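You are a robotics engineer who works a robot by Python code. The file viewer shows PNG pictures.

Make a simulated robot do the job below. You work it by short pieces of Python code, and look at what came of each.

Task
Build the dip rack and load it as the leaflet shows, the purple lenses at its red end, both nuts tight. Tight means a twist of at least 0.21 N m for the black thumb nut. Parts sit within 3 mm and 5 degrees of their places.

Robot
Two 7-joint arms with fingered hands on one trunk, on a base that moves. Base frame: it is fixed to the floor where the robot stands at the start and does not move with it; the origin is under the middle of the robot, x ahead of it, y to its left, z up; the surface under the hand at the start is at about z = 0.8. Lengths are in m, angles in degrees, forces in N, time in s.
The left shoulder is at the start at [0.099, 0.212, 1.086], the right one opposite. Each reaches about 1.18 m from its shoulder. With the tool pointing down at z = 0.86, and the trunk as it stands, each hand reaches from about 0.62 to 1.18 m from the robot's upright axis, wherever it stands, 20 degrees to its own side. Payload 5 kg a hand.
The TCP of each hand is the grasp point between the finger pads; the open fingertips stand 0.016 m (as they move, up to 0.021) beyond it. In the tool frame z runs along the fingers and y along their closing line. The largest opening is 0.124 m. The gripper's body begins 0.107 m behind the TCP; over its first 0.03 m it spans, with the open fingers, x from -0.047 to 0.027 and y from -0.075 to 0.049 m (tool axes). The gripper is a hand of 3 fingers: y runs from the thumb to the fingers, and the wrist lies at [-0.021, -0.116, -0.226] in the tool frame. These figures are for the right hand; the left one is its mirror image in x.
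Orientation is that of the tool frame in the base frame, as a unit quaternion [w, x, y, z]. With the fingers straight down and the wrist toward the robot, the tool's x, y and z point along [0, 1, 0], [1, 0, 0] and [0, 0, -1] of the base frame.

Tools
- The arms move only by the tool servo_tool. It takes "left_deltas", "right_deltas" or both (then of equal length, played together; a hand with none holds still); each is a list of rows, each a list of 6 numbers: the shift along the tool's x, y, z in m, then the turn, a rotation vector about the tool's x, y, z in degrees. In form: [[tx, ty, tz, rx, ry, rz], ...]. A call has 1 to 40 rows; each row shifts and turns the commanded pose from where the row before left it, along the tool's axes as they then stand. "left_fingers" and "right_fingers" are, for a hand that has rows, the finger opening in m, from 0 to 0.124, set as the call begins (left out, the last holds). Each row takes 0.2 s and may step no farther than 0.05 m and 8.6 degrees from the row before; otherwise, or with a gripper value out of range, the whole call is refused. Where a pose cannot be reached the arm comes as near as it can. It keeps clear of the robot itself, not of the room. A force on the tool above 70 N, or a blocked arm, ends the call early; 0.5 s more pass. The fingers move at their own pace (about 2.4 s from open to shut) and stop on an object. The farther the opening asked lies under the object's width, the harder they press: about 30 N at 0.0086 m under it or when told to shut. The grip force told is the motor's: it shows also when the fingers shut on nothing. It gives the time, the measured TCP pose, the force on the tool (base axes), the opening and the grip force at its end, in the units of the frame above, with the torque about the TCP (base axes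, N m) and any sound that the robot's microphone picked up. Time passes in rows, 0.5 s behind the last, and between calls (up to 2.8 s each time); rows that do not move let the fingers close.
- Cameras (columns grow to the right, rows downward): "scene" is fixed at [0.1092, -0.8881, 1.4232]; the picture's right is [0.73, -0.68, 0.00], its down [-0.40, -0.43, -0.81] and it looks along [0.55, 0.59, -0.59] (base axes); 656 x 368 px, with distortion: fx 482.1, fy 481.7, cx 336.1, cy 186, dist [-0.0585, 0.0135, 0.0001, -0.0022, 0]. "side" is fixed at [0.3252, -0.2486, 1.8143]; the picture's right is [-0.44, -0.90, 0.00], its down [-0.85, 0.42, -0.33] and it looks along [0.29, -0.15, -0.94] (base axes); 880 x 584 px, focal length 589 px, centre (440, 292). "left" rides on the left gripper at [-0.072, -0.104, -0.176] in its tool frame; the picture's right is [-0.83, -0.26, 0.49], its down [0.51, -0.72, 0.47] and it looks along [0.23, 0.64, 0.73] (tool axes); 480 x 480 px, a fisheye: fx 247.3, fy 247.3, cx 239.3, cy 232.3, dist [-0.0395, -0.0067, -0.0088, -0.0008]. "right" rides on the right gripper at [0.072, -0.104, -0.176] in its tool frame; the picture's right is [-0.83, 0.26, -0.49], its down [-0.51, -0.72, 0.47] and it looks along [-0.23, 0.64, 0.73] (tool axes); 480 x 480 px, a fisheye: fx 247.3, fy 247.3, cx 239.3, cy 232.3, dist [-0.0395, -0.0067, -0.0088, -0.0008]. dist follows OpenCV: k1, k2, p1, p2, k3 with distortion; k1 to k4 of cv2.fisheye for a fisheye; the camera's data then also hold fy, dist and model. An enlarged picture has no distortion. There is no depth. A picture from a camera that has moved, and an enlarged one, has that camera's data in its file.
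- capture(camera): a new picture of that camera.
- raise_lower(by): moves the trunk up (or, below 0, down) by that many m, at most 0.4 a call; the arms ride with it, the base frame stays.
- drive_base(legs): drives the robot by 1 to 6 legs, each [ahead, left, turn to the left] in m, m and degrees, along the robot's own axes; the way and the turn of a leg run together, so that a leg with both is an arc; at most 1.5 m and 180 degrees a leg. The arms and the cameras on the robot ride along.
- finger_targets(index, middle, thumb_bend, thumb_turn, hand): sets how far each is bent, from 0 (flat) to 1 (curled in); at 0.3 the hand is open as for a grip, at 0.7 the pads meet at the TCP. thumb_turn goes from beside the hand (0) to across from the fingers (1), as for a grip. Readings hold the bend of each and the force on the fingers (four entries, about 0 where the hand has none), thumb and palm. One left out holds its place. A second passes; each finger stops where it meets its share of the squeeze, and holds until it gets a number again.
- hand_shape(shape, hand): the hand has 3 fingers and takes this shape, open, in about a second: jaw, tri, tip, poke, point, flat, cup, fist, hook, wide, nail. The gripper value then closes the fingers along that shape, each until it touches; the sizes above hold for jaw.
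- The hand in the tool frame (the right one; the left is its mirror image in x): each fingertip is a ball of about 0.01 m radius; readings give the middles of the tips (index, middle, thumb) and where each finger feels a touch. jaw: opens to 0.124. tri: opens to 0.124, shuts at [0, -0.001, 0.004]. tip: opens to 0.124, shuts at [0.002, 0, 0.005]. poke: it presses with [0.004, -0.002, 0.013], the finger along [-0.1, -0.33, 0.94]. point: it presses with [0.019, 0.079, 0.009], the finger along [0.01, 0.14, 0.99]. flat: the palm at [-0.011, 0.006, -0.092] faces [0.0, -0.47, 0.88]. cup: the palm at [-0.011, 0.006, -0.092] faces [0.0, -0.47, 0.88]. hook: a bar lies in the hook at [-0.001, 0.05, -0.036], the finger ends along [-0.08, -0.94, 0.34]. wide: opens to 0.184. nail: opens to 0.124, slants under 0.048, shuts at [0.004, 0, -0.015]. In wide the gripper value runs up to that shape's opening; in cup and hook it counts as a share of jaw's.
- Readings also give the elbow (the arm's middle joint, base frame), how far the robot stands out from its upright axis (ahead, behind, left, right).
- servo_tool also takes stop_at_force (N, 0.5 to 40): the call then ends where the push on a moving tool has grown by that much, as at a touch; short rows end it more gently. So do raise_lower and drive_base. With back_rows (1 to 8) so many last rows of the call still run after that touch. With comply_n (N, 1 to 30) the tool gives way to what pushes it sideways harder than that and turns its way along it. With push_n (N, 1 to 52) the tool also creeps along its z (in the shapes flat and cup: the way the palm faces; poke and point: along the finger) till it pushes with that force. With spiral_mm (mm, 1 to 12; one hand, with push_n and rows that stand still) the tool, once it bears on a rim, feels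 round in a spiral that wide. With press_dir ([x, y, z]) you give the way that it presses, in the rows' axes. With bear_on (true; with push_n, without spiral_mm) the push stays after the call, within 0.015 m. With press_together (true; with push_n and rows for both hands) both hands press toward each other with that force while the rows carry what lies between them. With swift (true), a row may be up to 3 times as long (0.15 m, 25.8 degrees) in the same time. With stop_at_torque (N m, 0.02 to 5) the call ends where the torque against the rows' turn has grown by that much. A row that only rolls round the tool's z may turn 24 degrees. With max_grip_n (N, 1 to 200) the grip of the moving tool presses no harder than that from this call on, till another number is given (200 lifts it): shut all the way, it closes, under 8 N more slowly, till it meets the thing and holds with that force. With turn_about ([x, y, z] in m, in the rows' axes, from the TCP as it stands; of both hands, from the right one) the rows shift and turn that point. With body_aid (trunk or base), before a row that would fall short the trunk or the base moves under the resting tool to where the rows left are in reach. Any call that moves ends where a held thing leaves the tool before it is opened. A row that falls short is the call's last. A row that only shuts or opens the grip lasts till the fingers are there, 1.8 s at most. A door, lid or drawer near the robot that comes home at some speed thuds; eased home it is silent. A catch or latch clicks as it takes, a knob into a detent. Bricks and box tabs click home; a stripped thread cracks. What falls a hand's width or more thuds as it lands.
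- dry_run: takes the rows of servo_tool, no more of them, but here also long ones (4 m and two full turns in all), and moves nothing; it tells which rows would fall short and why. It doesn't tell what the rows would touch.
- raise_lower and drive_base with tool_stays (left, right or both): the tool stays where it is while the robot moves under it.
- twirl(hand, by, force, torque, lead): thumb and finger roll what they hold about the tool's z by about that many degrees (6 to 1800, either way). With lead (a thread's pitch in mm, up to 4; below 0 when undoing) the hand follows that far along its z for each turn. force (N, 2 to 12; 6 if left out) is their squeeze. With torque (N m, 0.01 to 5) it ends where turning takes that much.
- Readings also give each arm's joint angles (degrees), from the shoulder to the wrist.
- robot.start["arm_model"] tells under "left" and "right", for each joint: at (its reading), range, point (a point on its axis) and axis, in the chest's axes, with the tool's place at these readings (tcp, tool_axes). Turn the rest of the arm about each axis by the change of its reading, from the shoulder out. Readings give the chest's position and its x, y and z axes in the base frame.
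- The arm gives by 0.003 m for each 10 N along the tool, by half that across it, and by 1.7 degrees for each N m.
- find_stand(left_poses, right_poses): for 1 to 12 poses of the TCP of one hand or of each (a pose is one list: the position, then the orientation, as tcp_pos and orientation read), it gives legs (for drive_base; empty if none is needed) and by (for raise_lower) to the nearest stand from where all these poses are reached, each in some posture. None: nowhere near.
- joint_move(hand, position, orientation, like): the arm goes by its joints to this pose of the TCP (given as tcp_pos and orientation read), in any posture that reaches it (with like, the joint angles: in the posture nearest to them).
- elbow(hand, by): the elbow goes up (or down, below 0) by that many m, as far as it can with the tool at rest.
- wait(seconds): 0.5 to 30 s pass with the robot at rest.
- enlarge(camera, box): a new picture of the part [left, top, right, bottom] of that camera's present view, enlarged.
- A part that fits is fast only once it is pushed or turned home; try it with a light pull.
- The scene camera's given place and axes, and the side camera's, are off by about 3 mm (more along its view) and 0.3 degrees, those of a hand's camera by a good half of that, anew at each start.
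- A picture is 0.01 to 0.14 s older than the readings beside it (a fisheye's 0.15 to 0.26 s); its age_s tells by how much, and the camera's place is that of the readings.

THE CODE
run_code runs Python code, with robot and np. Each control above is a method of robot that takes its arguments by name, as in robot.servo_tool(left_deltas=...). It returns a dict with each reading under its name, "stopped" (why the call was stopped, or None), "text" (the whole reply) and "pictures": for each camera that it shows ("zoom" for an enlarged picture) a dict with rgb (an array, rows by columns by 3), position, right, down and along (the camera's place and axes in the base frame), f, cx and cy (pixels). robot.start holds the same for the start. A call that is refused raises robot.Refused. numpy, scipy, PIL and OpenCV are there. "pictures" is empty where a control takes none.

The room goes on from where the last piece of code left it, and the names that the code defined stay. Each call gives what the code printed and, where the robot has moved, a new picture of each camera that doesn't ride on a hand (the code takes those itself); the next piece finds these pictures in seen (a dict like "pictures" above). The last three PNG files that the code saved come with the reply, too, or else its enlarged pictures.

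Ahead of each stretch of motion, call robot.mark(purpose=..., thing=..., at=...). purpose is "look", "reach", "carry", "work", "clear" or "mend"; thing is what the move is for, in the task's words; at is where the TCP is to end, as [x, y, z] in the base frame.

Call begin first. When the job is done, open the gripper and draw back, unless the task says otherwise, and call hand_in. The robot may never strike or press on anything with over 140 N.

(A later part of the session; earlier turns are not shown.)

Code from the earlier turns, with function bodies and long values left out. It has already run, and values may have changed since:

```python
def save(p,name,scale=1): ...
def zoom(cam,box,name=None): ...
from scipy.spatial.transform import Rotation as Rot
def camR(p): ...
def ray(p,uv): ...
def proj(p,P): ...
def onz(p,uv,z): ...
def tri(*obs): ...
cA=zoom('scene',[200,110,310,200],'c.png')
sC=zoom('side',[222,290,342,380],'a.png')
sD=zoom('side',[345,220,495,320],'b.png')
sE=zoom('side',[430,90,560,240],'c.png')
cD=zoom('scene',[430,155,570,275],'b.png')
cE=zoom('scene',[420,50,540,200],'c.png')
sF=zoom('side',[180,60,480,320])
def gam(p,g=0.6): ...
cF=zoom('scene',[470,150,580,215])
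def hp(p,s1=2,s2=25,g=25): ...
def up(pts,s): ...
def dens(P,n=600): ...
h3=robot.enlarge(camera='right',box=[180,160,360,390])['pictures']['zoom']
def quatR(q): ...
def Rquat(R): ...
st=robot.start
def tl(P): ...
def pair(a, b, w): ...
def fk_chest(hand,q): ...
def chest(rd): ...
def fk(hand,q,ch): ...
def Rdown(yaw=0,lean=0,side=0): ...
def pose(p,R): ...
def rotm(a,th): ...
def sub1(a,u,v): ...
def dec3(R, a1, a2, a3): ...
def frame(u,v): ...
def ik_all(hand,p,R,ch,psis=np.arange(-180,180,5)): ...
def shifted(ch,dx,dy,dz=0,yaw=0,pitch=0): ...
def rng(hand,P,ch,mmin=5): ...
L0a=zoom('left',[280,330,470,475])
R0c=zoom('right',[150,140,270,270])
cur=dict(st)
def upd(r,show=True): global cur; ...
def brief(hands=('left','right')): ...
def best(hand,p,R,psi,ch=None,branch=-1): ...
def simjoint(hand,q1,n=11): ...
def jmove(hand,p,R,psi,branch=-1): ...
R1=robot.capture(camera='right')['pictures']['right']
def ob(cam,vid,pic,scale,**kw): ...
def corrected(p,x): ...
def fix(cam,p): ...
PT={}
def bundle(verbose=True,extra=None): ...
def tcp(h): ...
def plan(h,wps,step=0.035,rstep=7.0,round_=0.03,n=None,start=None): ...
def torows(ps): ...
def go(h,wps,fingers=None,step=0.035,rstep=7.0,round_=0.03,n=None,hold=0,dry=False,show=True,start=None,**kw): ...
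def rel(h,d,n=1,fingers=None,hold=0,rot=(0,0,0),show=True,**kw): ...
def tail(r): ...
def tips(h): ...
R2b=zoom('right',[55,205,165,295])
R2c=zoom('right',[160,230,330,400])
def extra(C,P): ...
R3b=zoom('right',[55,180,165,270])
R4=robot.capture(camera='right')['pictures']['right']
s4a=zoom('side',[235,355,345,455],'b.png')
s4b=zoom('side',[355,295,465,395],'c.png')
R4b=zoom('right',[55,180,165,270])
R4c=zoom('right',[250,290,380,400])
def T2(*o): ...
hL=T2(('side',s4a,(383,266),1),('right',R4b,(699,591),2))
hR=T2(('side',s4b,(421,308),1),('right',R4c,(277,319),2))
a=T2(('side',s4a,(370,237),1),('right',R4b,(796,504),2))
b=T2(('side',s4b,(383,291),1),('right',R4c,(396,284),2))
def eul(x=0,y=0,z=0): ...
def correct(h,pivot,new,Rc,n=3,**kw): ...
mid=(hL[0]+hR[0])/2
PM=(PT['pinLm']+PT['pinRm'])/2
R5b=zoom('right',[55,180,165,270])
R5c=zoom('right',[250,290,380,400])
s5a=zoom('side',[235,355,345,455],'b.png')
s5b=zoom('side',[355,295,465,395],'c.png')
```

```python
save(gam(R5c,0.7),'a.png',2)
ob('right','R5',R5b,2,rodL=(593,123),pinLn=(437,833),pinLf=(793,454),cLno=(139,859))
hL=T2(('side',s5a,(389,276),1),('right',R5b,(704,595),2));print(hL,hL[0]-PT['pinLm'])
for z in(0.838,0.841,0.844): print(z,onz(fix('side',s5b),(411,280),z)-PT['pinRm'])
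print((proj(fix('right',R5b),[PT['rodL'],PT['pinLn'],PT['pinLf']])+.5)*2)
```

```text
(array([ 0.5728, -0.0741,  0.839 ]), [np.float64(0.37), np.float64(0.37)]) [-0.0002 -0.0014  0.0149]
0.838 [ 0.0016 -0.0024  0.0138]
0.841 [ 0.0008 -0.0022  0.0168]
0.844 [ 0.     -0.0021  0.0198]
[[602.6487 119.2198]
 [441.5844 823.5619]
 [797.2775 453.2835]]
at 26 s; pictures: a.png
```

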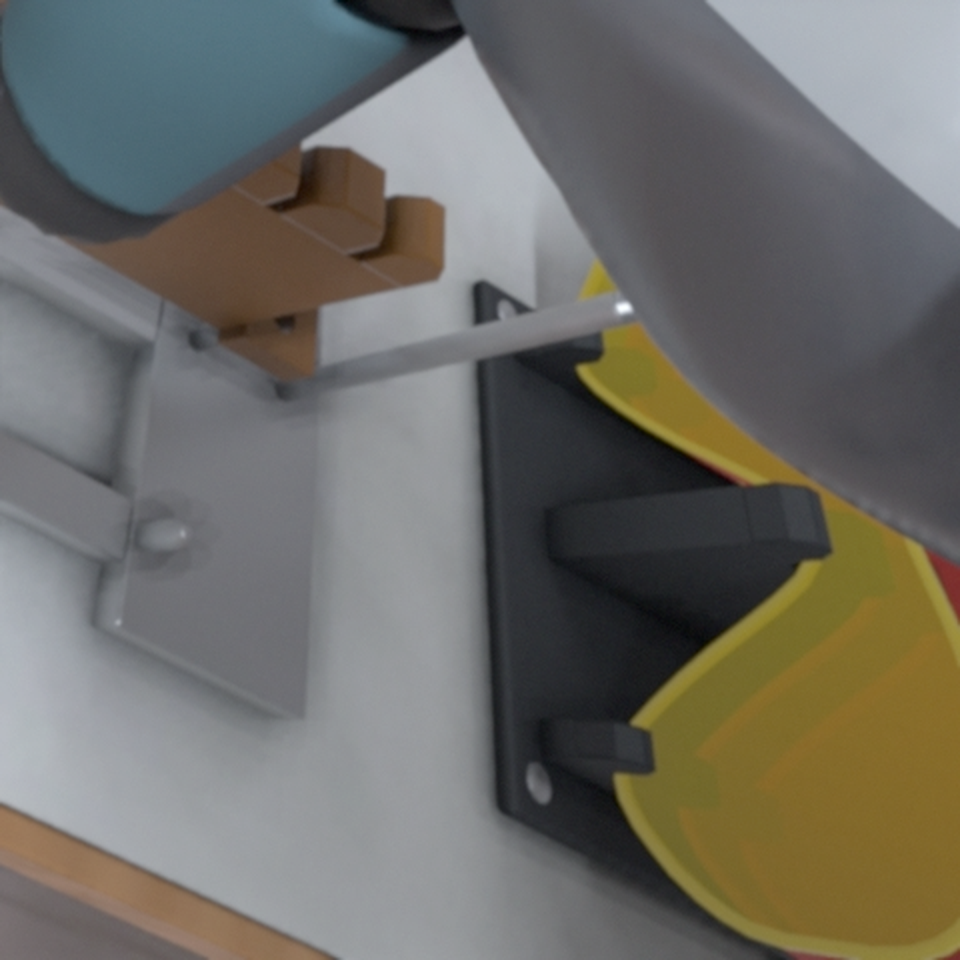

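```python
ob('right','R5',R5c,2,scLf=(507,312),scLn=(538,782),pinRn=(186,536),cRni=(119,623),cRno=(303,715))
p,R=tcp('right')
r=go('right',[(p+(-0.0003,0.0017,-0.003),R),(p+(-0.0003,0.0017,-0.025),R)],step=0.004,round_=0.001,stop_at_force=5)
tips('right')
s6a=zoom('side',[235,355,345,455],'b.png');s6b=zoom('side',[355,295,465,395],'c.png')
R6b=zoom('right',[55,180,165,270]);save(gam(R6b,0.9),'a.png',2)
```

```text
t 28.7 stopped: stopped in row 8 (right hand): the force on the tool changed by as much as was asked; the commanded pose now lies on the row's line, as far along as the tool got | base [-0.0308, -0.218, 0.3] chest [0.0219, -0.2151, 1.2591] 26.2
right [0.5712, -0.1809, 0.862] [0.023, 0.684, 0.728, 0.041] F [-0.2, 0.1, -0.5] M [0.0, 0.03, 0.0] gap 0.0077 grip 24.6 jaw
    q [75.1, 30.7, -71.7, 125.8, 16.8, -94.7, 74.4] elbow [0.3684, -0.6435, 0.9746]
   >> ["stopped in row 8 (right hand): the force on the tool changed by as much as was asked; the commanded pose now lies on the row's line, as far along as the tool got", 'right_touch: [[0.0077, 0.0046, 0.004], [-0.015, 0.0036, 0.0039], [-0.0009, -0.0072, 0.003]]']
right tips tool [[0.0083, 0.0124, 0.0045], [-0.0161, 0.0113, 0.0038], [0.0004, -0.0149, 0.0031]] 
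   base [[0.5834, -0.1717, 0.8588], [0.5838, -0.1962, 0.8589], [0.5566, -0.1813, 0.8576]] forces [13.3, 9.2, 0.0, 0.0, 22.4, 0.1]
at 29 s; pictures: scene, side, b.png, c.png, a.png
```

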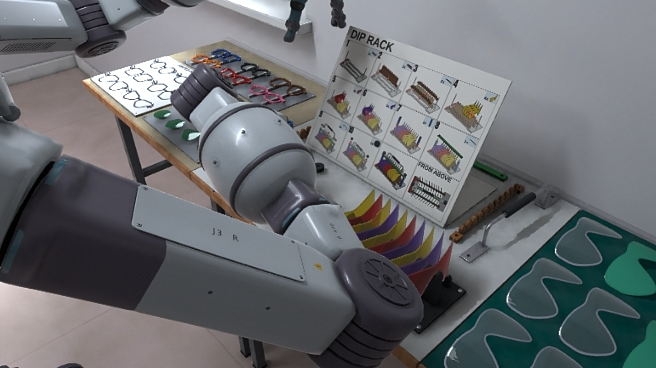

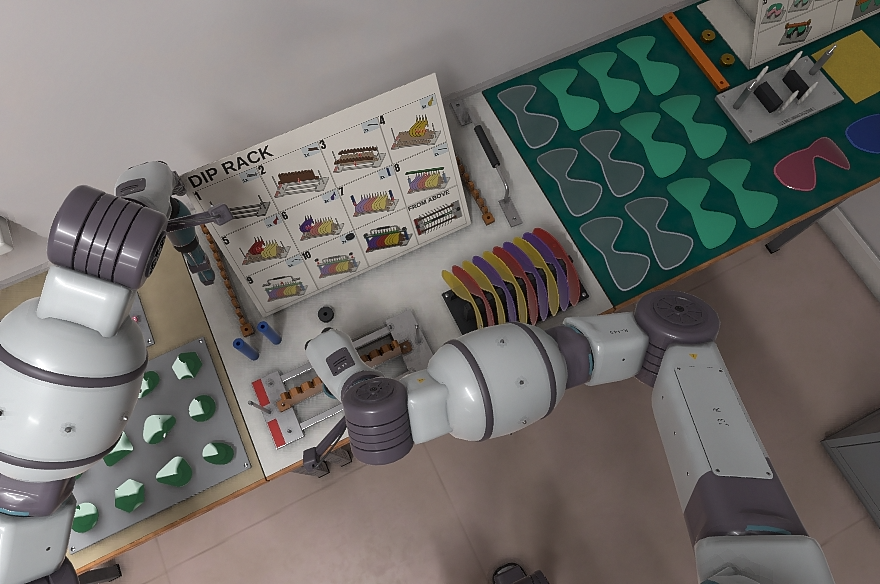

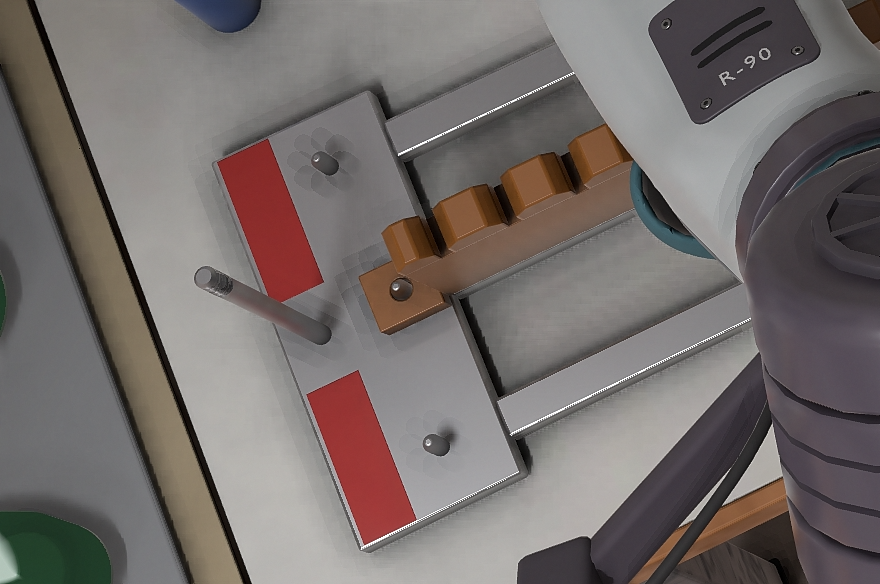

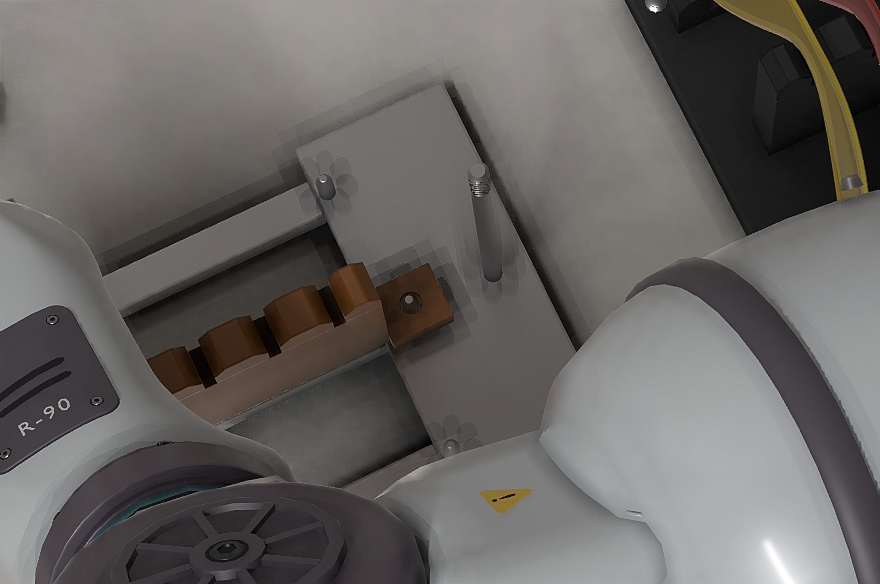

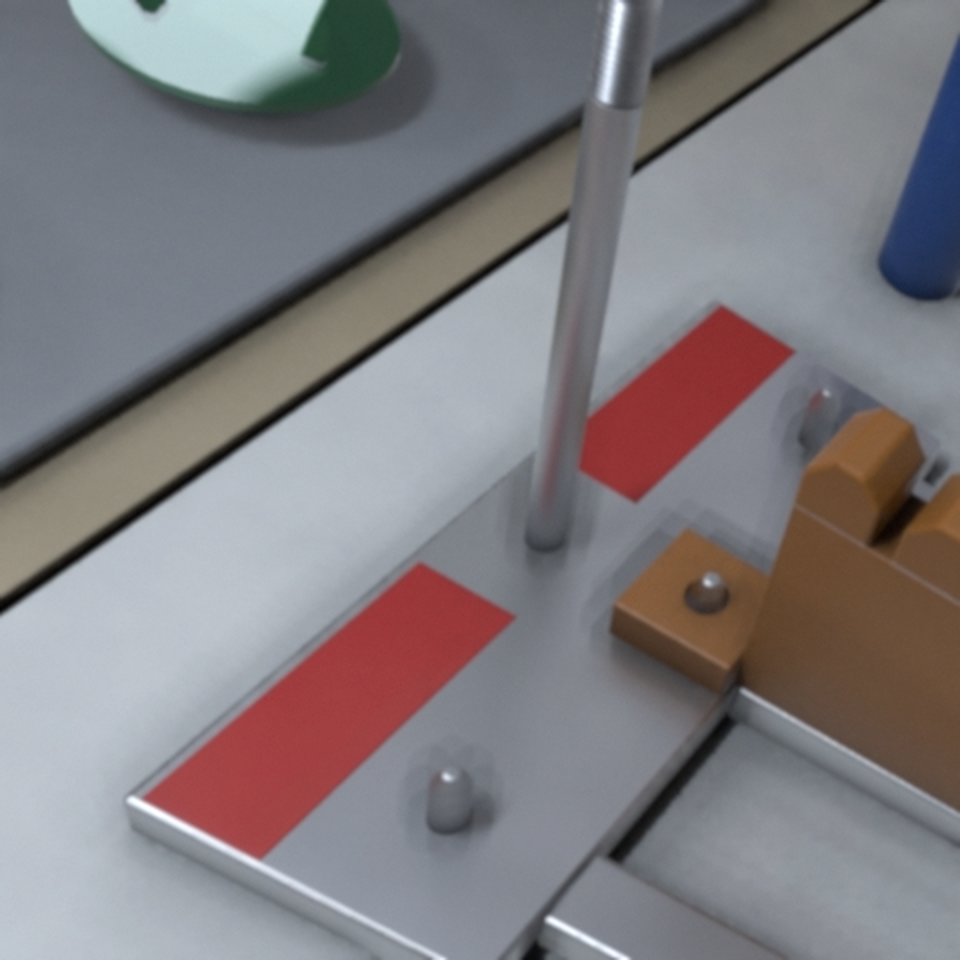

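```python
R6c=zoom('right',[205,190,325,340]);save(gam(R6c,0.6),'a.png',2)
def intool(h,pic,uv,x,pose_=None):
    p,R=pose_ or tcp(h);o,d=ray(fix(h,pic),uv);o=R.T@(o-p);d=R.T@d;return o+d*(x-o[0])/d[0]
ps0=(np.array(st['right_tcp_pos']),quatR(st['right_orientation']))
print('open thumb IP',intool('right',h3,up((243,660),2),0.015,ps0),'MCP',intool('right',h3,up((347,545),2),0.018,ps0))
ps2=(np.array([0.6955,-0.3805,0.9141]),quatR([0,0.703,0.711,-0.001]))
print('36 thumb IP',intool('right',R2c,up((375,380),2),0.015,ps2),'MCP',intool('right',R2c,up((470,370),2),0.018,ps2),'idx DIP',intool('right',R2c,up((437,40),2),0.021,ps2))
POSE6=tcp('right')
```

```text
open thumb IP [ 0.015  -0.065  -0.0264] MCP [ 0.018  -0.0518 -0.0633]
36 thumb IP [ 0.015  -0.0472 -0.0305] MCP [ 0.018  -0.0558 -0.0674] idx DIP [ 0.021   0.0248 -0.0205]
at 29 s; pictures: a.png
```

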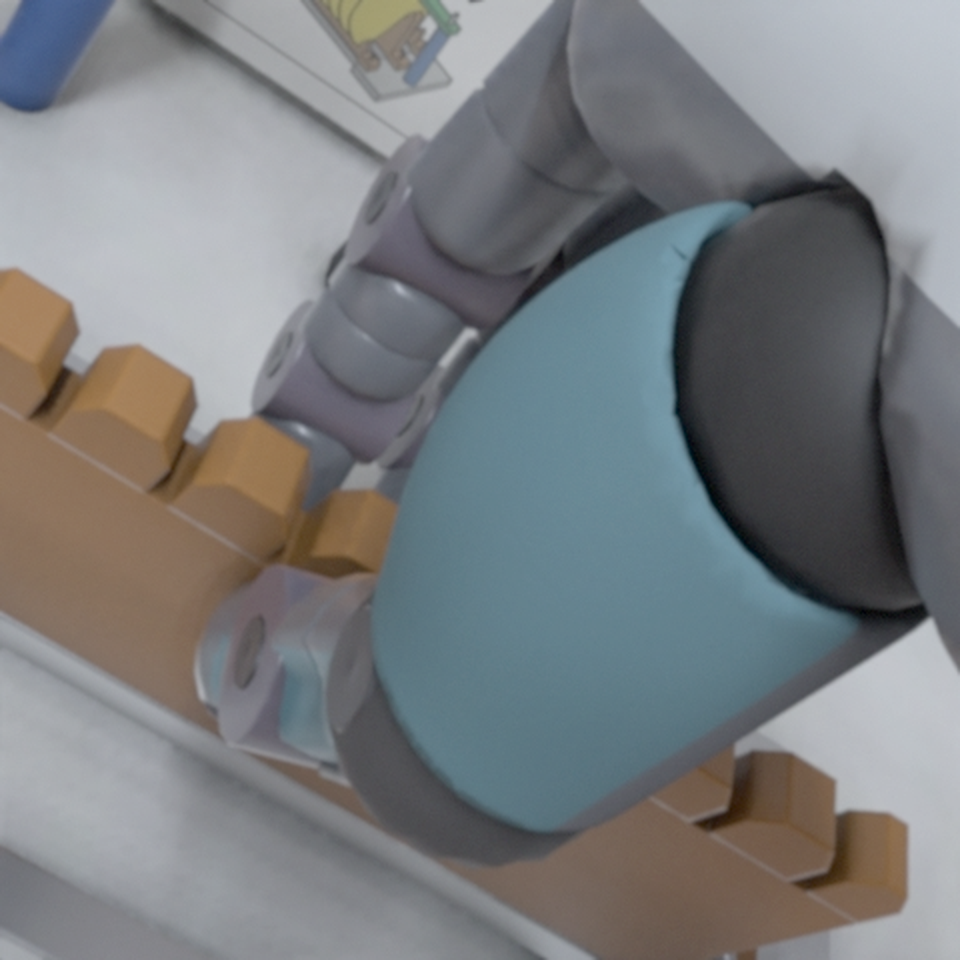

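```python
for x in(0.0175,0.019):
    print('open IP',intool('right',h3,up((243,660),2),x,ps0),'closed IP',intool('right',R6c,up((250,652),2),x))
for x in(0.021,0.023):
    print('open MCP',intool('right',h3,up((347,545),2),x,ps0),'closed MCP',intool('right',R6c,up((352,665),2),x))
for x in(0.019,0.021,0.023):
    print('idx DIP',intool('right',R6c,up((279,352),2),x),'PIP',intool('right',R6c,up((381,196),2),x+0.002), 'mid DIP',intool('right',R6c,up((415,420),2),x-0.023))
print('open idx',[intool('right',R0c,up((765,560),2),x,ps0) for x in (0.021,0.023)],[intool('right',R0c,up((838,495),2),x,ps0) for x in(0.023,0.025)])
```

```text
open IP [ 0.0175 -0.0667 -0.0329] closed IP [ 0.0175 -0.0345 -0.0363]
open IP [ 0.019  -0.0676 -0.0368] closed IP [ 0.019  -0.0364 -0.0402]
open MCP [ 0.021  -0.0546 -0.0695] closed MCP [ 0.021  -0.0478 -0.0708]
open MCP [ 0.023  -0.0564 -0.0736] closed MCP [ 0.023 -0.05  -0.075]
idx DIP [ 0.019   0.0224 -0.0132] PIP [ 0.021   0.0359 -0.0396] mid DIP [-0.004   0.0212 -0.0173]
idx DIP [ 0.021   0.0177 -0.0194] PIP [ 0.023   0.0305 -0.045 ] mid DIP [-0.002   0.018  -0.0215]
idx DIP [ 0.023   0.0129 -0.0256] PIP [ 0.025   0.0251 -0.0505] mid DIP [ 0.      0.0147 -0.0258]
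open idx [array([ 0.021 ,  0.0649, -0.0186]), array([ 0.023 ,  0.0586, -0.0247])] [array([ 0.023 ,  0.0559, -0.0439]), array([ 0.025 ,  0.0496, -0.0492])]
at 29 s; pictures: none, as the robot has not moved
```

```python
bundle(False,extra)
ch=chest(cur)
def show(h,p,R,ch=None):
    s=ik_all(h,p,R,ch or chest(cur),np.arange(0,170,15))
    print(h,np.round(p,3))
    for x in s:
        if x[1][5]<0: print('   psi',x[0],x[1].round(0),'m',round(x[2]),'elbow',x[3].round(2))
show('right',(0.617,-0.145,0.83),Rdown(180,9));show('left',(0.617,-0.178,0.83),Rdown(180,9))
show('right',(0.527,-0.21,0.83),Rdown(0,9));show('left',(0.527,-0.178,0.83),Rdown(0,9))
show('right',(0.88,-0.546,0.82),Rdown(90,-2));show('left',(0.84,-0.06,0.82),Rdown(-90,8))
```

```text
side [-1.1  3.9 -2.8] [ 0.14 -0.19 -0.12]
scene [1.5 2.3 0. ] [-0.29 -0.14  0.03]
left [ 0.4 -0.3  2.6] [ 0.04  0.   -0.02]
right [ 0.5 -0.6 -3.1] [-0.03  0.06 -0.12]
L0 [ 0.  -0.   0.1] [ 0.01  0.   -0.01]
R0 [-0.1  0.4 -0. ] [-0.08 -0.03 -0.02]
R1 [0.1 0.1 0.2] [ 0.05  0.01 -0.02]
R2 [-0.  -0.7  0.3] [ 0.04 -0.01  0.01]
R3 [-0.4  0.7 -0.2] [-0.04 -0.04 -0.04]
R4 [ 0.6 -0.4 -1. ] [ 0.06  0.07 -0.1 ]
R5 [-0.  -0.1  0.3] [-0.04  0.02  0.3 ]
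big [('scene', None, 'rodL', array([ 1.2, -2.6])), ('left', 'L0', 'cRfo', array([3.6, 1.2]))] rms 0.7265297849746317
right [ 0.617 -0.145  0.83 ]
   psi 75 [  95.    9.  -82.   65.  108. -111. -119.] m 4 elbow [ 0.49 -0.47  1.08]
   psi 90 [ 103.    9.  -96.   65.  120. -103. -123.] m 12 elbow [ 0.5  -0.47  1.14]
   psi 105 [ 111.    7. -110.   65.  131.  -96. -127.] m 19 elbow [ 0.52 -0.45  1.19]
   psi 120 [ 117.    4. -123.   65.  144.  -91. -134.] m 20 elbow [ 0.52 -0.43  1.24]
   psi 135 [ 123.   -1. -136.   65.  156.  -87. -141.] m 8 elbow [ 0.52 -0.39  1.28]
left [ 0.617 -0.178  0.83 ]
   psi 75 [  93.   20.  -79.   73.  107. -114. -121.] m 1 elbow [0.47 0.12 1.08]
   psi 90 [ 102.   20.  -94.   73.  117. -105. -125.] m 10 elbow [0.49 0.13 1.14]
   psi 105 [ 111.   18. -110.   73.  128.  -97. -130.] m 18 elbow [0.5  0.12 1.2 ]
   psi 120 [ 119.   14. -124.   73.  139.  -91. -136.] m 23 elbow [0.51 0.09 1.25]
   psi 135 [ 126.    9. -138.   73.  152.  -85. -144.] m 9 elbow [0.51 0.05 1.3 ]
right [ 0.527 -0.21   0.83 ]
   psi 0 [ 26.   0. -30. 131. -21. -89.  22.] m 13 elbow [ 0.07 -0.41  0.77]
   psi 15 [ 33.  11. -38. 131. -16. -94.  36.] m 13 elbow [ 0.13 -0.5   0.78]
   psi 30 [ 43.  21. -48. 131.  -9. -97.  49.] m 13 elbow [ 0.19 -0.57  0.82]
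   psi 45 [ 54.  29. -60. 131.  -2. -98.  64.] m 13 elbow [ 0.26 -0.63  0.87]
   psi 60 [ 68.  34. -74. 131.   5. -98.  78.] m 13 elbow [ 0.33 -0.66  0.95]
   psi 75 [ 84.  35. -91. 131.  12. -96.  92.] m 13 elbow [ 0.39 -0.67  1.03]
   psi 90 [ 100.   33. -107.  131.   18.  -92.  105.] m 13 elbow [ 0.44 -0.66  1.12]
   psi 105 [ 114.   28. -121.  131.   23.  -87.  119.] m 13 elbow [ 0.48 -0.62  1.22]
   psi 120 [ 126.   20. -133.  131.   27.  -81.  132.] m 13 elbow [ 0.5  -0.57  1.3 ]
   psi 135 [ 135.   10. -143.  131.   29.  -75.  144.] m 4 elbow [ 0.5  -0.49  1.37]
left [ 0.527 -0.178  0.83 ]
   psi 0 [ 24.   1. -25. 134. -17. -88.  18.] m 10 elbow [ 0.05 -0.01  0.77]
   psi 15 [ 30.  13. -32. 134. -13. -92.  32.] m 10 elbow [0.1  0.08 0.78]
   psi 30 [ 39.  23. -42. 134.  -7. -94.  46.] m 10 elbow [0.16 0.16 0.82]
   psi 45 [ 50.  32. -54. 134.  -1. -95.  60.] m 10 elbow [0.23 0.23 0.87]
   psi 60 [ 64.  39. -69. 134.   5. -95.  74.] m 10 elbow [0.29 0.27 0.95]
   psi 75 [ 81.  41. -87. 134.  11. -93.  88.] m 10 elbow [0.35 0.29 1.03]
   psi 90 [  99.   40. -106.  134.   16.  -89.  102.] m 10 elbow [0.41 0.28 1.12]
   psi 105 [ 114.   34. -122.  134.   20.  -85.  116.] m 10 elbow [0.45 0.24 1.21]
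   psi 105 [-66. 146.  58. 134.  20. -85. 116.] m 0 elbow [0.45 0.24 1.21]
   psi 120 [ 126.   26. -135.  134.   23.  -80.  129.] m 10 elbow [0.48 0.18 1.3 ]
   psi 135 [ 135.   16. -145.  134.   25.  -74.  142.] m 2 elbow [0.49 0.11 1.37]
right [ 0.88  -0.546  0.82 ]
   psi 0 [  90.   13.    7.   26.   34.  -99. -102.] m 16 elbow [ 0.47 -0.54  1.08]
   psi 15 [ 90.  17.  -8.  26.  49. -97. -99.] m 18 elbow [ 0.47 -0.56  1.08]
   psi 30 [ 91.  20. -23.  26.  64. -94. -97.] m 21 elbow [ 0.47 -0.57  1.09]
   psi 45 [ 93.  23. -38.  26.  78. -91. -96.] m 24 elbow [ 0.47 -0.59  1.1 ]
   psi 60 [ 96.  25. -54.  26.  93. -87. -96.] m 24 elbow [ 0.47 -0.6   1.11]
   psi 75 [ 99.  26. -70.  26. 108. -84. -96.] m 24 elbow [ 0.47 -0.61  1.13]
   psi 90 [102.  27. -86.  26. 123. -81. -98.] m 24 elbow [ 0.47 -0.61  1.15]
   psi 105 [ 106.   27. -103.   26.  138.  -78. -100.] m 24 elbow [ 0.48 -0.61  1.16]
   psi 120 [ 109.   26. -119.   26.  153.  -76. -103.] m 11 elbow [ 0.48 -0.6   1.18]
left [ 0.84 -0.06  0.82]
   psi 0 [  76.    5.    4.   53.   46. -103.  -85.] m 12 elbow [0.42 0.04 0.97]
   psi 15 [ 76.  11. -10.  53.  60. -98. -81.] m 17 elbow [0.42 0.08 0.97]
   psi 30 [ 78.  17. -24.  53.  74. -91. -79.] m 24 elbow [0.42 0.12 0.99]
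   psi 45 [ 81.  23. -38.  53.  87. -84. -77.] m 31 elbow [0.42 0.16 1.02]
   psi 60 [ 87.  27. -54.  53. 100. -77. -78.] m 38 elbow [0.43 0.19 1.05]
   psi 75 [ 93.  30. -71.  53. 114. -71. -80.] m 44 elbow [0.44 0.21 1.09]
   psi 90 [100.  31. -88.  53. 129. -65. -84.] m 35 elbow [0.45 0.21 1.13]
   psi 105 [ 108.   30. -106.   53.  145.  -60.  -90.] m 19 elbow [0.46 0.21 1.18]
   psi 120 [ 114.   28. -122.   53.  162.  -57.  -97.] m 2 elbow [0.48 0.19 1.22]
at 29 s; pictures: none, as the robot has not moved
```

```python
def S_(p,uv,s=1): return ('side',p,uv,s)
def C_(p,uv,s=1): return ('scene',p,uv,s)
def R_(p,uv,s=2): return ('right',p,uv,s)
def L_(p,uv,s=2): return ('left',p,uv,s)
for k,o in dict(leaf_botR=(S_(sE,(348,523)),C_(cD,(149,222)),R_(R0c,(205,612))),leaf_topR=(S_(sF,(676,29)),C_(cE,(406,78))),leaf_botL=(S_(sC,(318,179)),C_(cA,(537,147)),L_(L0a,(110,182))),
  leaf_topL=(R_(R1,(279,67)),R_(R4,(606,66))),gripN=(S_(sE,(446,293)),C_(cD,(340,183))),gripF=(S_(sE,(372,143)),C_(cD,(430,125))),
  postN=(S_(sE,(482,428)),C_(cD,(274,276)),R_(R0c,(456,713))),postF=(S_(sE,(327,122)),C_(cD,(458,152))),plate=(C_(cD,(316,104)),R_(R0c,(435,263))),
  lowRfarcorner=(C_(cF,(483,318),1.5),R_(R0c,(571,262)))).items(): print(k,*T2(*o))
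zt=PT['lowRn'][2]
print({k:PT[k] for k in('lowRn','lowLn','hdN','hdF','cLno','sp1','sp2','nut1')})
print('lowR far hole',onz(fix('scene',cF),up((436,319),1.5),zt))
print('green',[onz(fix('scene',cF),up(uv,1.5),zt-0.003) for uv in((286,219),(341,226),(300,252),(160,141),(135,166))])
R6d=zoom('right',[150,80,270,200]);save(gam(R6d,0.8),'a.png',2);POSE6=tcp('right')
```

```text
leaf_botR [ 0.7371 -0.5132  0.8058] [np.float64(1.25), np.float64(0.55), np.float64(1.15)]
leaf_topR [ 0.8861 -0.5128  1.0648] [np.float64(0.54), np.float64(0.54)]
leaf_botL [ 0.7381 -0.0952  0.8022] [np.float64(1.59), np.float64(0.01), np.float64(1.59)]
leaf_topL [ 0.8857 -0.0959  1.0628] [np.float64(0.5), np.float64(0.5)]
gripN [ 0.8044 -0.5985  0.8518] [np.float64(0.49), np.float64(0.49)]
gripF [ 0.896  -0.606   0.8521] [np.float64(0.21), np.float64(0.21)]
postN [ 0.7527 -0.595   0.806 ] [np.float64(0.65), np.float64(0.36), np.float64(0.94)]
postF [ 0.9474 -0.6097  0.804 ] [np.float64(1.2), np.float64(1.2)]
plate [ 0.934  -0.5123  0.7992] [np.float64(0.68), np.float64(0.68)]
lowRfarcorner [ 0.969  -0.5559  0.8089] [np.float64(0.18), np.float64(0.18)]
{'lowRn': array([ 0.7326, -0.5471,  0.8096]), 'lowLn': array([ 0.7275, -0.0599,  0.8096]), 'hdN': array([ 0.7098, -0.5916,  0.8039]), 'hdF': array([ 0.9886, -0.6121,  0.8039]), 'cLno': array([ 0.5119, -0.0345,  0.8087]), 'sp1': array([ 0.6803, -0.0544,  0.8865]), 'sp2': array([ 0.6896, -0.1   ,  0.8865]), 'nut1': array([ 0.6912, -0.197 ,  0.8139])}
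lowR far hole [ 0.9592 -0.5484  0.8096]
green [array([ 0.9745, -0.4968,  0.8066]), array([ 0.9822, -0.5083,  0.8066]), array([ 0.964 , -0.5074,  0.8066]), array([ 0.9819, -0.4538,  0.8066]), array([ 0.9667, -0.456 ,  0.8066])]
at 29 s; pictures: a.png
```

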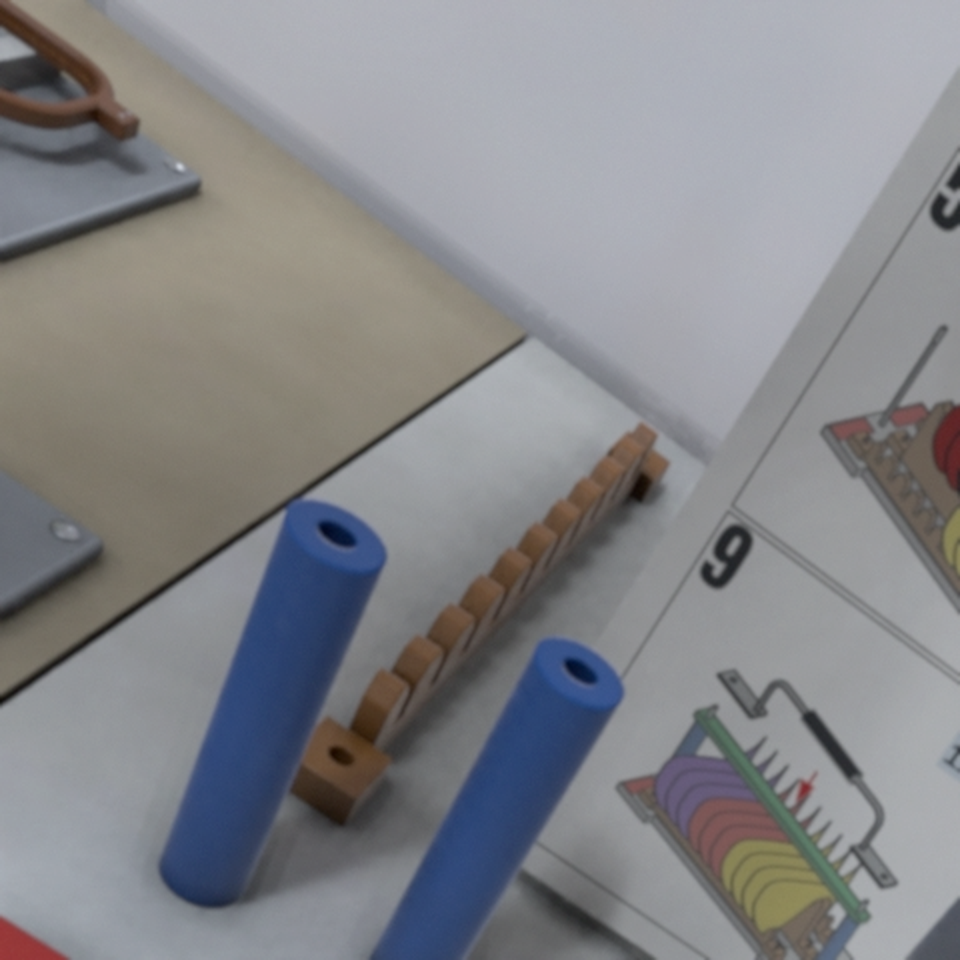

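```python
ob('right','R6',R6d,2,sp1=(338,533),sp2=(580,671),lowLn=(341,756))
print('tooth top',T2(S_(sE,(400,459)),C_(cD,(205,218))), T2(S_(sC,(170,200)),R_(R6d,(383,683))))
print('lowL far corner',onz(fix('right',R6d),up((668,463),2),0.8096),onz(fix('right',R6d),up((642,430),2),0.822))
ZT=0.7995
def hand_sph(h,gap):
    yt=gap/2+0.0097;f=lambda xs,ys:np.interp(yt,xs,ys);X=[0.009,0.013,0.028,0.071]
    ch_=[[(0.008,yt,0.005,0.0098),(0.010,f(X,[.012,.015,.024,.061]),-0.025,0.0115),(0.012,f(X,[.022,.025,.033,.050]),-0.053,0.0125),(0.012,0.028,-0.10,0.015)],
         [(-0.016,yt,0.005,0.0098),(-0.015,f(X,[.014,.018,.032,.077]),-0.025,0.0115),(-0.015,f(X,[.032,.036,.048,.075]),-0.056,0.0125),(-0.018,0.034,-0.104,0.017)],
         [(0,-yt-.001,0.003,0.0102),(0.002,-f(X,[.031,.034,.049,.066]),-0.035,0.013),(0.004,-f(X,[.046,.048,.057,.054]),-0.072,0.017),(0.004,-0.048,-0.115,0.024)],
         [(-0.010,0.018,-0.118,0.028),(-0.012,-0.01,-0.137,0.034),(-0.018,-0.05,-0.16,0.038),(-0.021,-0.083,-0.182,0.04),(-0.021,-0.116,-0.226,0.058)],
         [(0.01,-0.085,-0.18,0.012),(0.06,-0.10,-0.18,0.012),(0.074,-0.108,-0.182,0.024)]]
    out=[];nm=[]
    for name,c in zip(('index','middle','thumb','palm','cam'),ch_):
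        c=np.array(c)
        for i in range(len(c)-1):
            for t in np.linspace(0,1,5)[(0 if i==0 else 1):]: out.append(c[i]*(1-t)+c[i+1]*t);nm.append('%s%.1f'%(name,i+t))
    out=np.array(out)
    if h=='left': out[:,0]*=-1
    return out,nm
def d_box(P,c,hs,R=np.eye(3)):
    q=np.abs((P-np.array(c))@R)-np.array(hs);return np.linalg.norm(np.maximum(q,0),axis=1)+np.minimum(q.max(1),0)
def d_cap(P,a,b,r):
    a=np.array(a);b=np.array(b);t=np.clip((P-a)@(b-a)/((b-a)@(b-a)),0,1);return np.linalg.norm(P-a-t[:,None]*(b-a),axis=1)-r
la=np.array([0.7375,0,0.803]);lb=np.array([0.886,0,1.064]);lu=(lb-la)/np.linalg.norm(lb-la);ln=np.array([lu[2],0,-lu[0]])
OB={'leaflet':lambda P:d_box(P,(la+lb)/2+0.002*ln+[0,-0.304,0],(np.linalg.norm(lb-la)/2,0.209,0.002),np.stack([lu,[0,1,0],ln],1)),
 'plate':lambda P:d_box(P,(0.836,-0.304,ZT+0.001),(0.098,0.209,0.001)),
 'wall':lambda P:1.035-P[:,0],
 'table':lambda P:d_box(P,(0.742,-0.4,ZT-0.02),(0.258,1.2,0.02)),
 'handle':lambda P:np.minimum.reduce([d_cap(P,(0.81,-0.599,0.852),(0.89,-0.6055,0.852),0.0078),d_cap(P,(0.765,-0.596,0.852),(0.935,-0.609,0.852),0.004),d_cap(P,(0.7527,-0.595,0.8),(0.7527,-0.595,0.845),0.004),d_cap(P,(0.9474,-0.6097,0.8),(0.9474,-0.6097,0.845),0.004)]),
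 'lenses':lambda P:d_box(P,(0.574,-0.508,0.85),(0.078,0.104,0.048)),
 'rods':lambda P:np.minimum(d_cap(P,PT['rodL'],PT['rodL']-[0,0,0.11],0.003),d_cap(P,PT['rodR'],PT['rodR']-[0,0,0.11],0.003)),
 'tall':lambda P:d_box(P,(0.5727,-0.1854,0.843),(0.0065,0.104,0.034)),
 'sp1':lambda P:d_cap(P,PT['sp1']-[0,0,0.006],PT['sp1']-[0,0,0.08],0.010),'sp2':lambda P:d_cap(P,PT['sp2']-[0,0,0.006],PT['sp2']-[0,0,0.08],0.010)}
def arm_sph(h,p,R,psi,ch=None):
    b=best(h,p,R,psi,ch)
    if b is None: return None,None
    _,_,pts,_=fk(h,b[1],ch or chest(cur));W,E,S=pts[5],pts[3],pts[1];u=(E-W)/np.linalg.norm(E-W)
    o=[np.r_[W+u*d,r] for d,r in((.07,.045),(.11,.055),(.15,.075),(.2,.08),(.25,.07),(.3,.055),(.36,.055),(.443,.078))]+[np.r_[E+(S-E)*t,0.07] for t in(.25,.5)]
    return np.array(o),['arm%d'%i for i in range(len(o))]
def clear(h,p,R,gap,psi=None,skip=(),ch=None,extra_=None):
    s,nm=hand_sph(h,gap)
    if extra_ is not None: s=np.vstack([s,extra_]);nm=nm+['load']*len(extra_)
    P=np.array(p)+s[:,:3]@R.T;r=s[:,3]
    if psi is not None:
        a,an=arm_sph(h,p,R,psi,ch)
        if a is None: return {'IK':(-1,'none')}
        P=np.vstack([P,a[:,:3]]);r=np.r_[r,a[:,3]];nm=nm+an
    out={}
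    for k,f in OB.items():
        if k in skip: continue
        d=f(P)-r;i=d.argmin();out[k]=(d[i],nm[i])
    return out
def pc(c,lim=0.03): return ', '.join('%s %.0f(%s)'%(k,1000*v[0],v[1]) for k,v in sorted(c.items(),key=lambda kv:kv[1][0]) if v[0]<lim)
def pathclear(h,wps,gap,psi=None,skip=(),extra_=None,start=None,**kw):
    w={}
    for i,(p,R) in enumerate(plan(h,wps,step=0.012,rstep=3,start=start,**kw)):
        for k,v in clear(h,p,R,gap,psi,skip,extra_=extra_).items():
            if k not in w or v[0]<w[k][0]: w[k]=(v[0],v[1]+'@%d'%i)
    print(pc(w,0.04))
for x in(0.86,0.88,0.90,0.92):
    for lean in(-8,-4,0,4):
        R=Rdown(90,lean);print(x,lean,pc(clear('right',np.array([x,-0.5475,0.8145])-0.004*R[:,2],R,0.016,60)))
```

```text
tooth top (array([ 0.7474, -0.5459,  0.8238]), [np.float64(0.24), np.float64(0.24)]) (array([ 0.741 , -0.0588,  0.8247]), [np.float64(0.16), np.float64(0.16)])
lowL far corner [ 0.964  -0.0682  0.8096] [ 0.9439 -0.0578  0.822 ]
0.86 -8 table 2(index0.0), handle 3(thumb1.0), plate 10(index0.0), leaflet 11(palm1.0)
0.86 -4 handle -1(thumb1.0), table 3(index0.0), plate 10(index0.0), leaflet 16(palm0.5)
0.86 0 handle -4(thumb1.2), table 4(index0.0), plate 11(index0.0), leaflet 20(palm0.2)
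0.86 4 handle -9(thumb1.2), table 4(thumb0.0), plate 12(index0.0), leaflet 22(index3.0)
0.88 -8 table 2(index0.0), handle 4(thumb1.0), plate 10(index0.0), leaflet 26(palm1.0)
0.88 -4 handle 1(thumb1.0), table 3(index0.0), plate 10(index0.0)
0.88 0 handle -3(thumb1.2), table 4(index0.0), plate 11(index0.0)
0.88 4 handle -8(thumb1.2), table 4(thumb0.0), plate 12(index0.0)
0.9 -8 IK -1000(none)
0.9 -4 IK -1000(none)
0.9 0 IK -1000(none)
0.9 4 IK -1000(none)
0.92 -8 IK -1000(none)
0.92 -4 IK -1000(none)
0.92 0 IK -1000(none)
0.92 4 IK -1000(none)
at 29 s; pictures: none, as the robot has not moved
```

```python
p,R=tcp('right')
Rg=Rdown(89.8,-6);pg=np.array([0.868,-0.547,0.8185])
W1=[(p+(0,0,0.10),R),((0.66,-0.47,0.99),Rdown(55,3)),((0.80,-0.585,0.94),Rdown(89.8,3)),((0.868,-0.567,0.885),Rdown(89.8,-1))]
pathclear('right',W1,0.026,60,skip=('tall',))
W2=[((0.868,-0.548,0.85),Rg),(pg,Rg)]
pathclear('right',W2,0.015,60,start=W1[-1])
t=go('right',W1+W2,dry=True)
for lean in(5,8,11,14):
    R_p=Rdown(0,lean);print(lean,pc(clear('right',(0.5272,-0.2,0.828),R_p,0.016,65)))
```

```text
leaflet 10(middle2.0@54), handle 15(thumb0.0@59)
handle 2(thumb1.0@8), table 2(index0.0@8), leaflet 7(palm0.0@3), plate 10(index0.0@8)
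24 every row is in reach
right fingertips at the last pose, as now bent (base frame): [[0.859, -0.536, 0.811], [0.883, -0.537, 0.811], [0.867, -0.563, 0.815]]
5 tall -4(middle1.8), table 14(thumb0.0)
8 tall -1(middle1.8), table 13(thumb0.0)
11 tall 2(middle1.8), table 12(thumb0.0)
14 tall 5(middle1.8), table 11(thumb0.0)
at 29 s; pictures: scene, side
```

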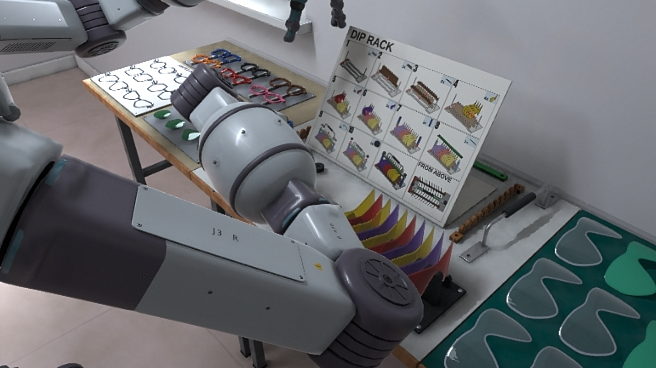

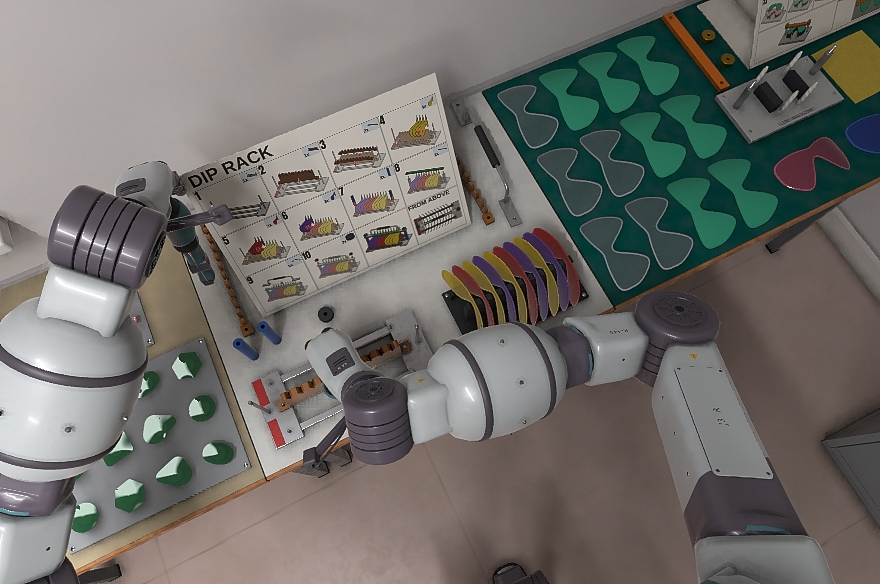

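```python
robot.mark(purpose='clear',thing='tall comb',at=[0.571,-0.181,0.96])
r=rel('right',(0,0,0),fingers=0.026,show=False)
p,R=tcp('right')
W1=[(p+(0,0,0.11),R),((0.66,-0.50,0.99),Rdown(55,3)),((0.80,-0.60,0.94),Rdown(89.8,3)),((0.868,-0.569,0.885),Rdown(89.8,-1))]
pathclear('right',W1,0.026,60,skip=('tall',))
robot.mark(purpose='reach',thing='low comb',at=[0.868,-0.547,0.8185])
r=go('right',W1,step=0.04,rstep=7.5,round_=0.05)
R7=robot.capture(camera='right')['pictures']['right'];save(gam(R7,0.8),'a.png',2)
s7=zoom('side',[235,295,465,455],'b.png');c7=zoom('scene',[430,120,570,260]);save(gam(c7),'c.png',1.6)
```

```text
leaflet 13(palm0.0@61), handle 14(thumb0.0@62)
t 34.5 stopped: None | base [-0.0308, -0.2179, 0.3] chest [0.0219, -0.2152, 1.2593] 26.2
right [0.8665, -0.5692, 0.8846] [0.0, 0.002, 1.0, -0.004] F [0.1, 0.4, -0.9] M [-0.02, -0.02, -0.03] gap 0.0279 grip 0.0 jaw
    q [96.7, 31.7, -56.1, 36.7, 98.2, -89.7, -89.7] elbow [0.446, -0.6516, 1.1269]
at 35 s; pictures: scene, side, a.png, b.png, c.png
```

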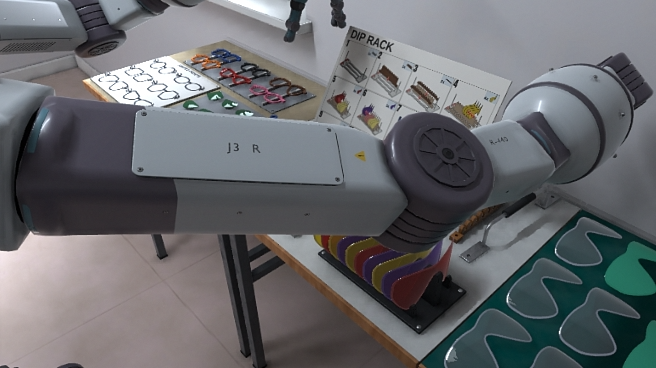

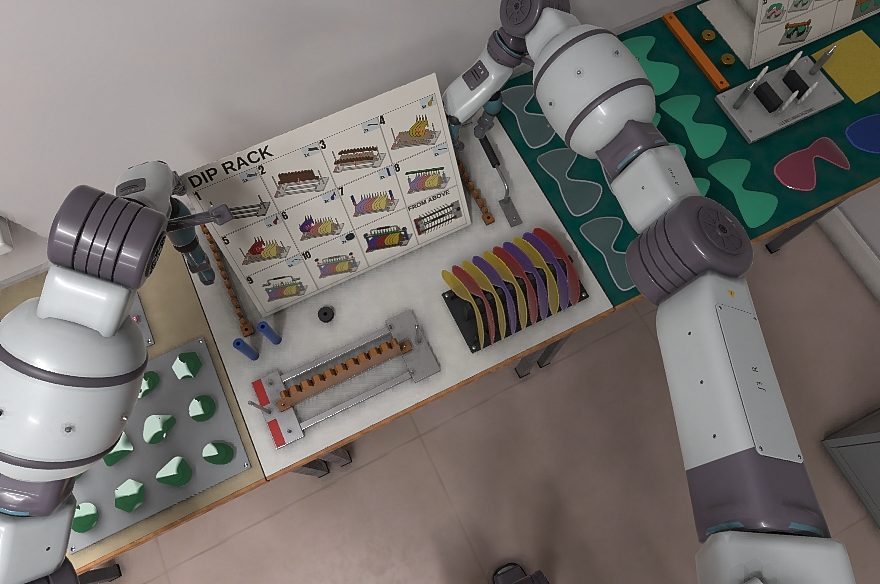

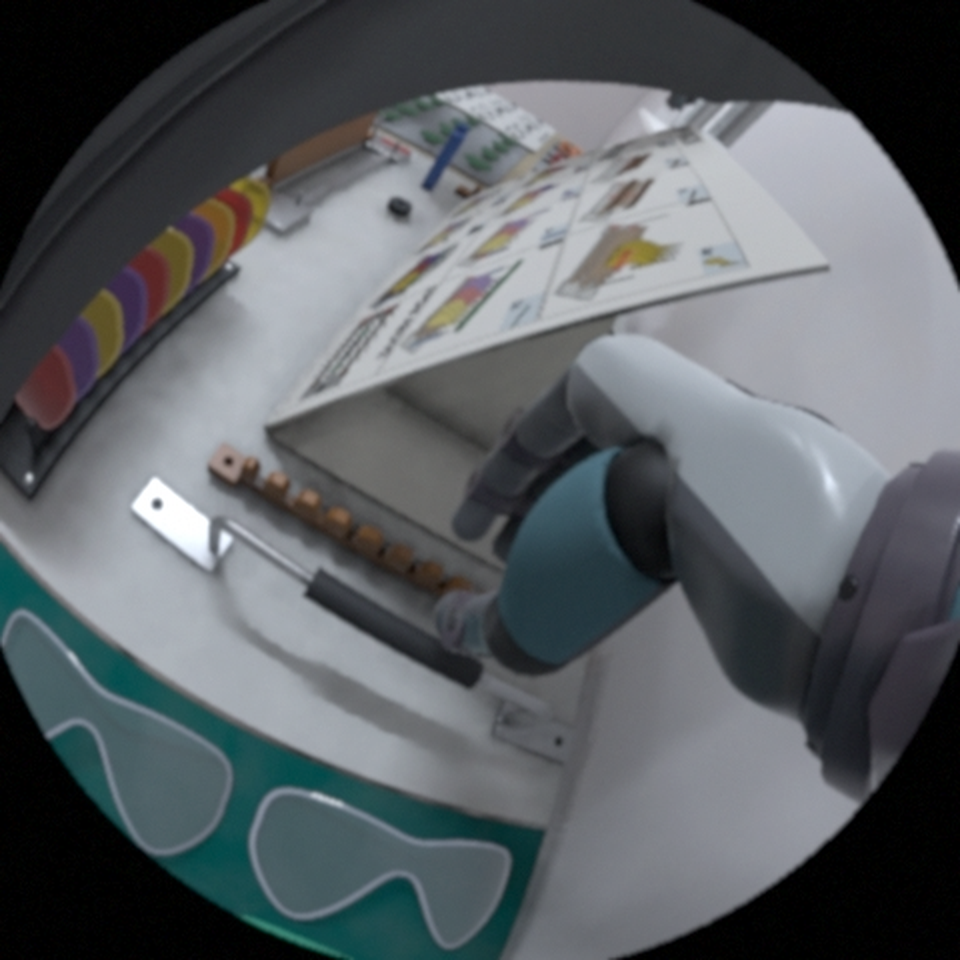

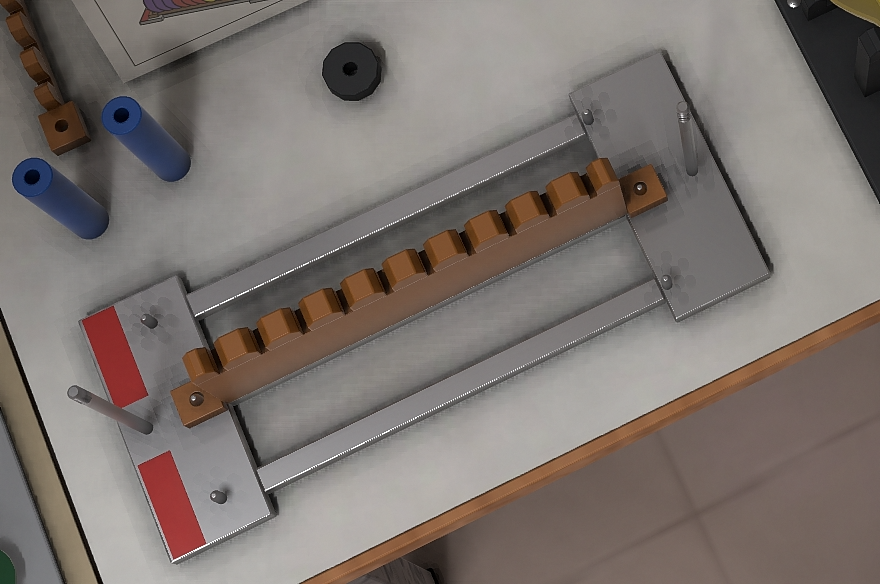

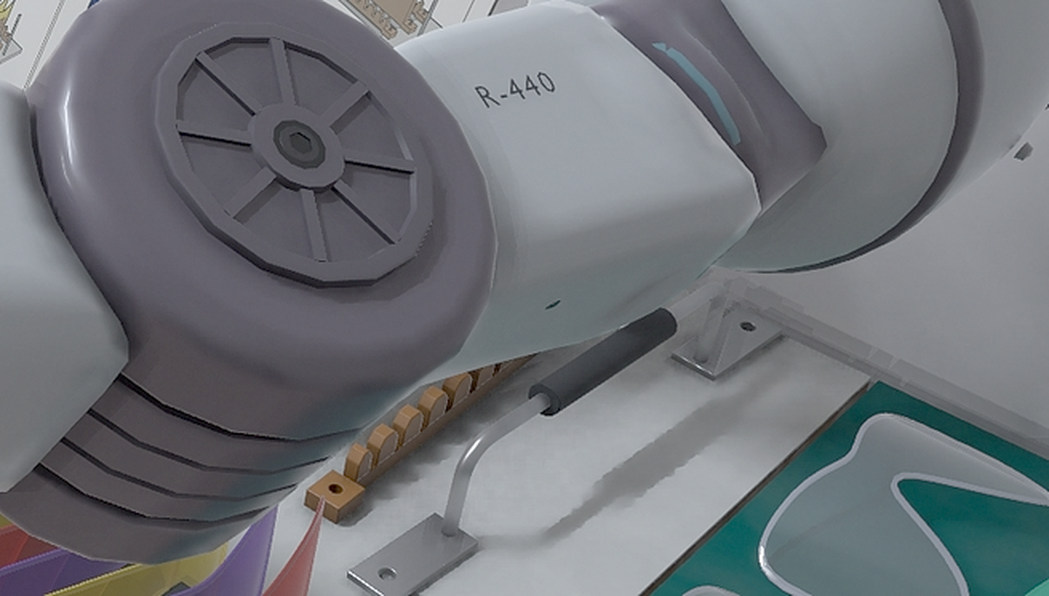

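```python
R7a=zoom('right',[55,195,165,305]);save(gam(R7a,0.9),'a.png',2)
R7b=zoom('right',[190,150,340,400]);save(gam(R7b,0.7),'b.png',2)
s7h=zoom('side',[425,30,535,170]);save(gam(s7h,0.7),'c.png',1.3)
POSE7=tcp('right');tips('right')
print((proj(fix('right',R7a),[PT['lowRn'],PT['hdN']])+.5)*2,(proj(fix('right',R7b),[PT['hdF']])+.5)*2)
```

```text
right tips tool [[0.0097, 0.0223, 0.0049], [-0.0154, 0.0229, 0.0038], [-0.0004, -0.0229, 0.0026]] 
   base [[0.8569, -0.5469, 0.8795], [0.882, -0.5464, 0.8806], [0.8668, -0.5921, 0.8822]] forces [0.0, 0.0, 0.0, 0.0, 0.0, 0.1]
[[621.4108 319.8269]
 [318.1882 459.9138]] [[505.1584 750.1727]]
at 35 s; pictures: a.png, b.png, c.png
```

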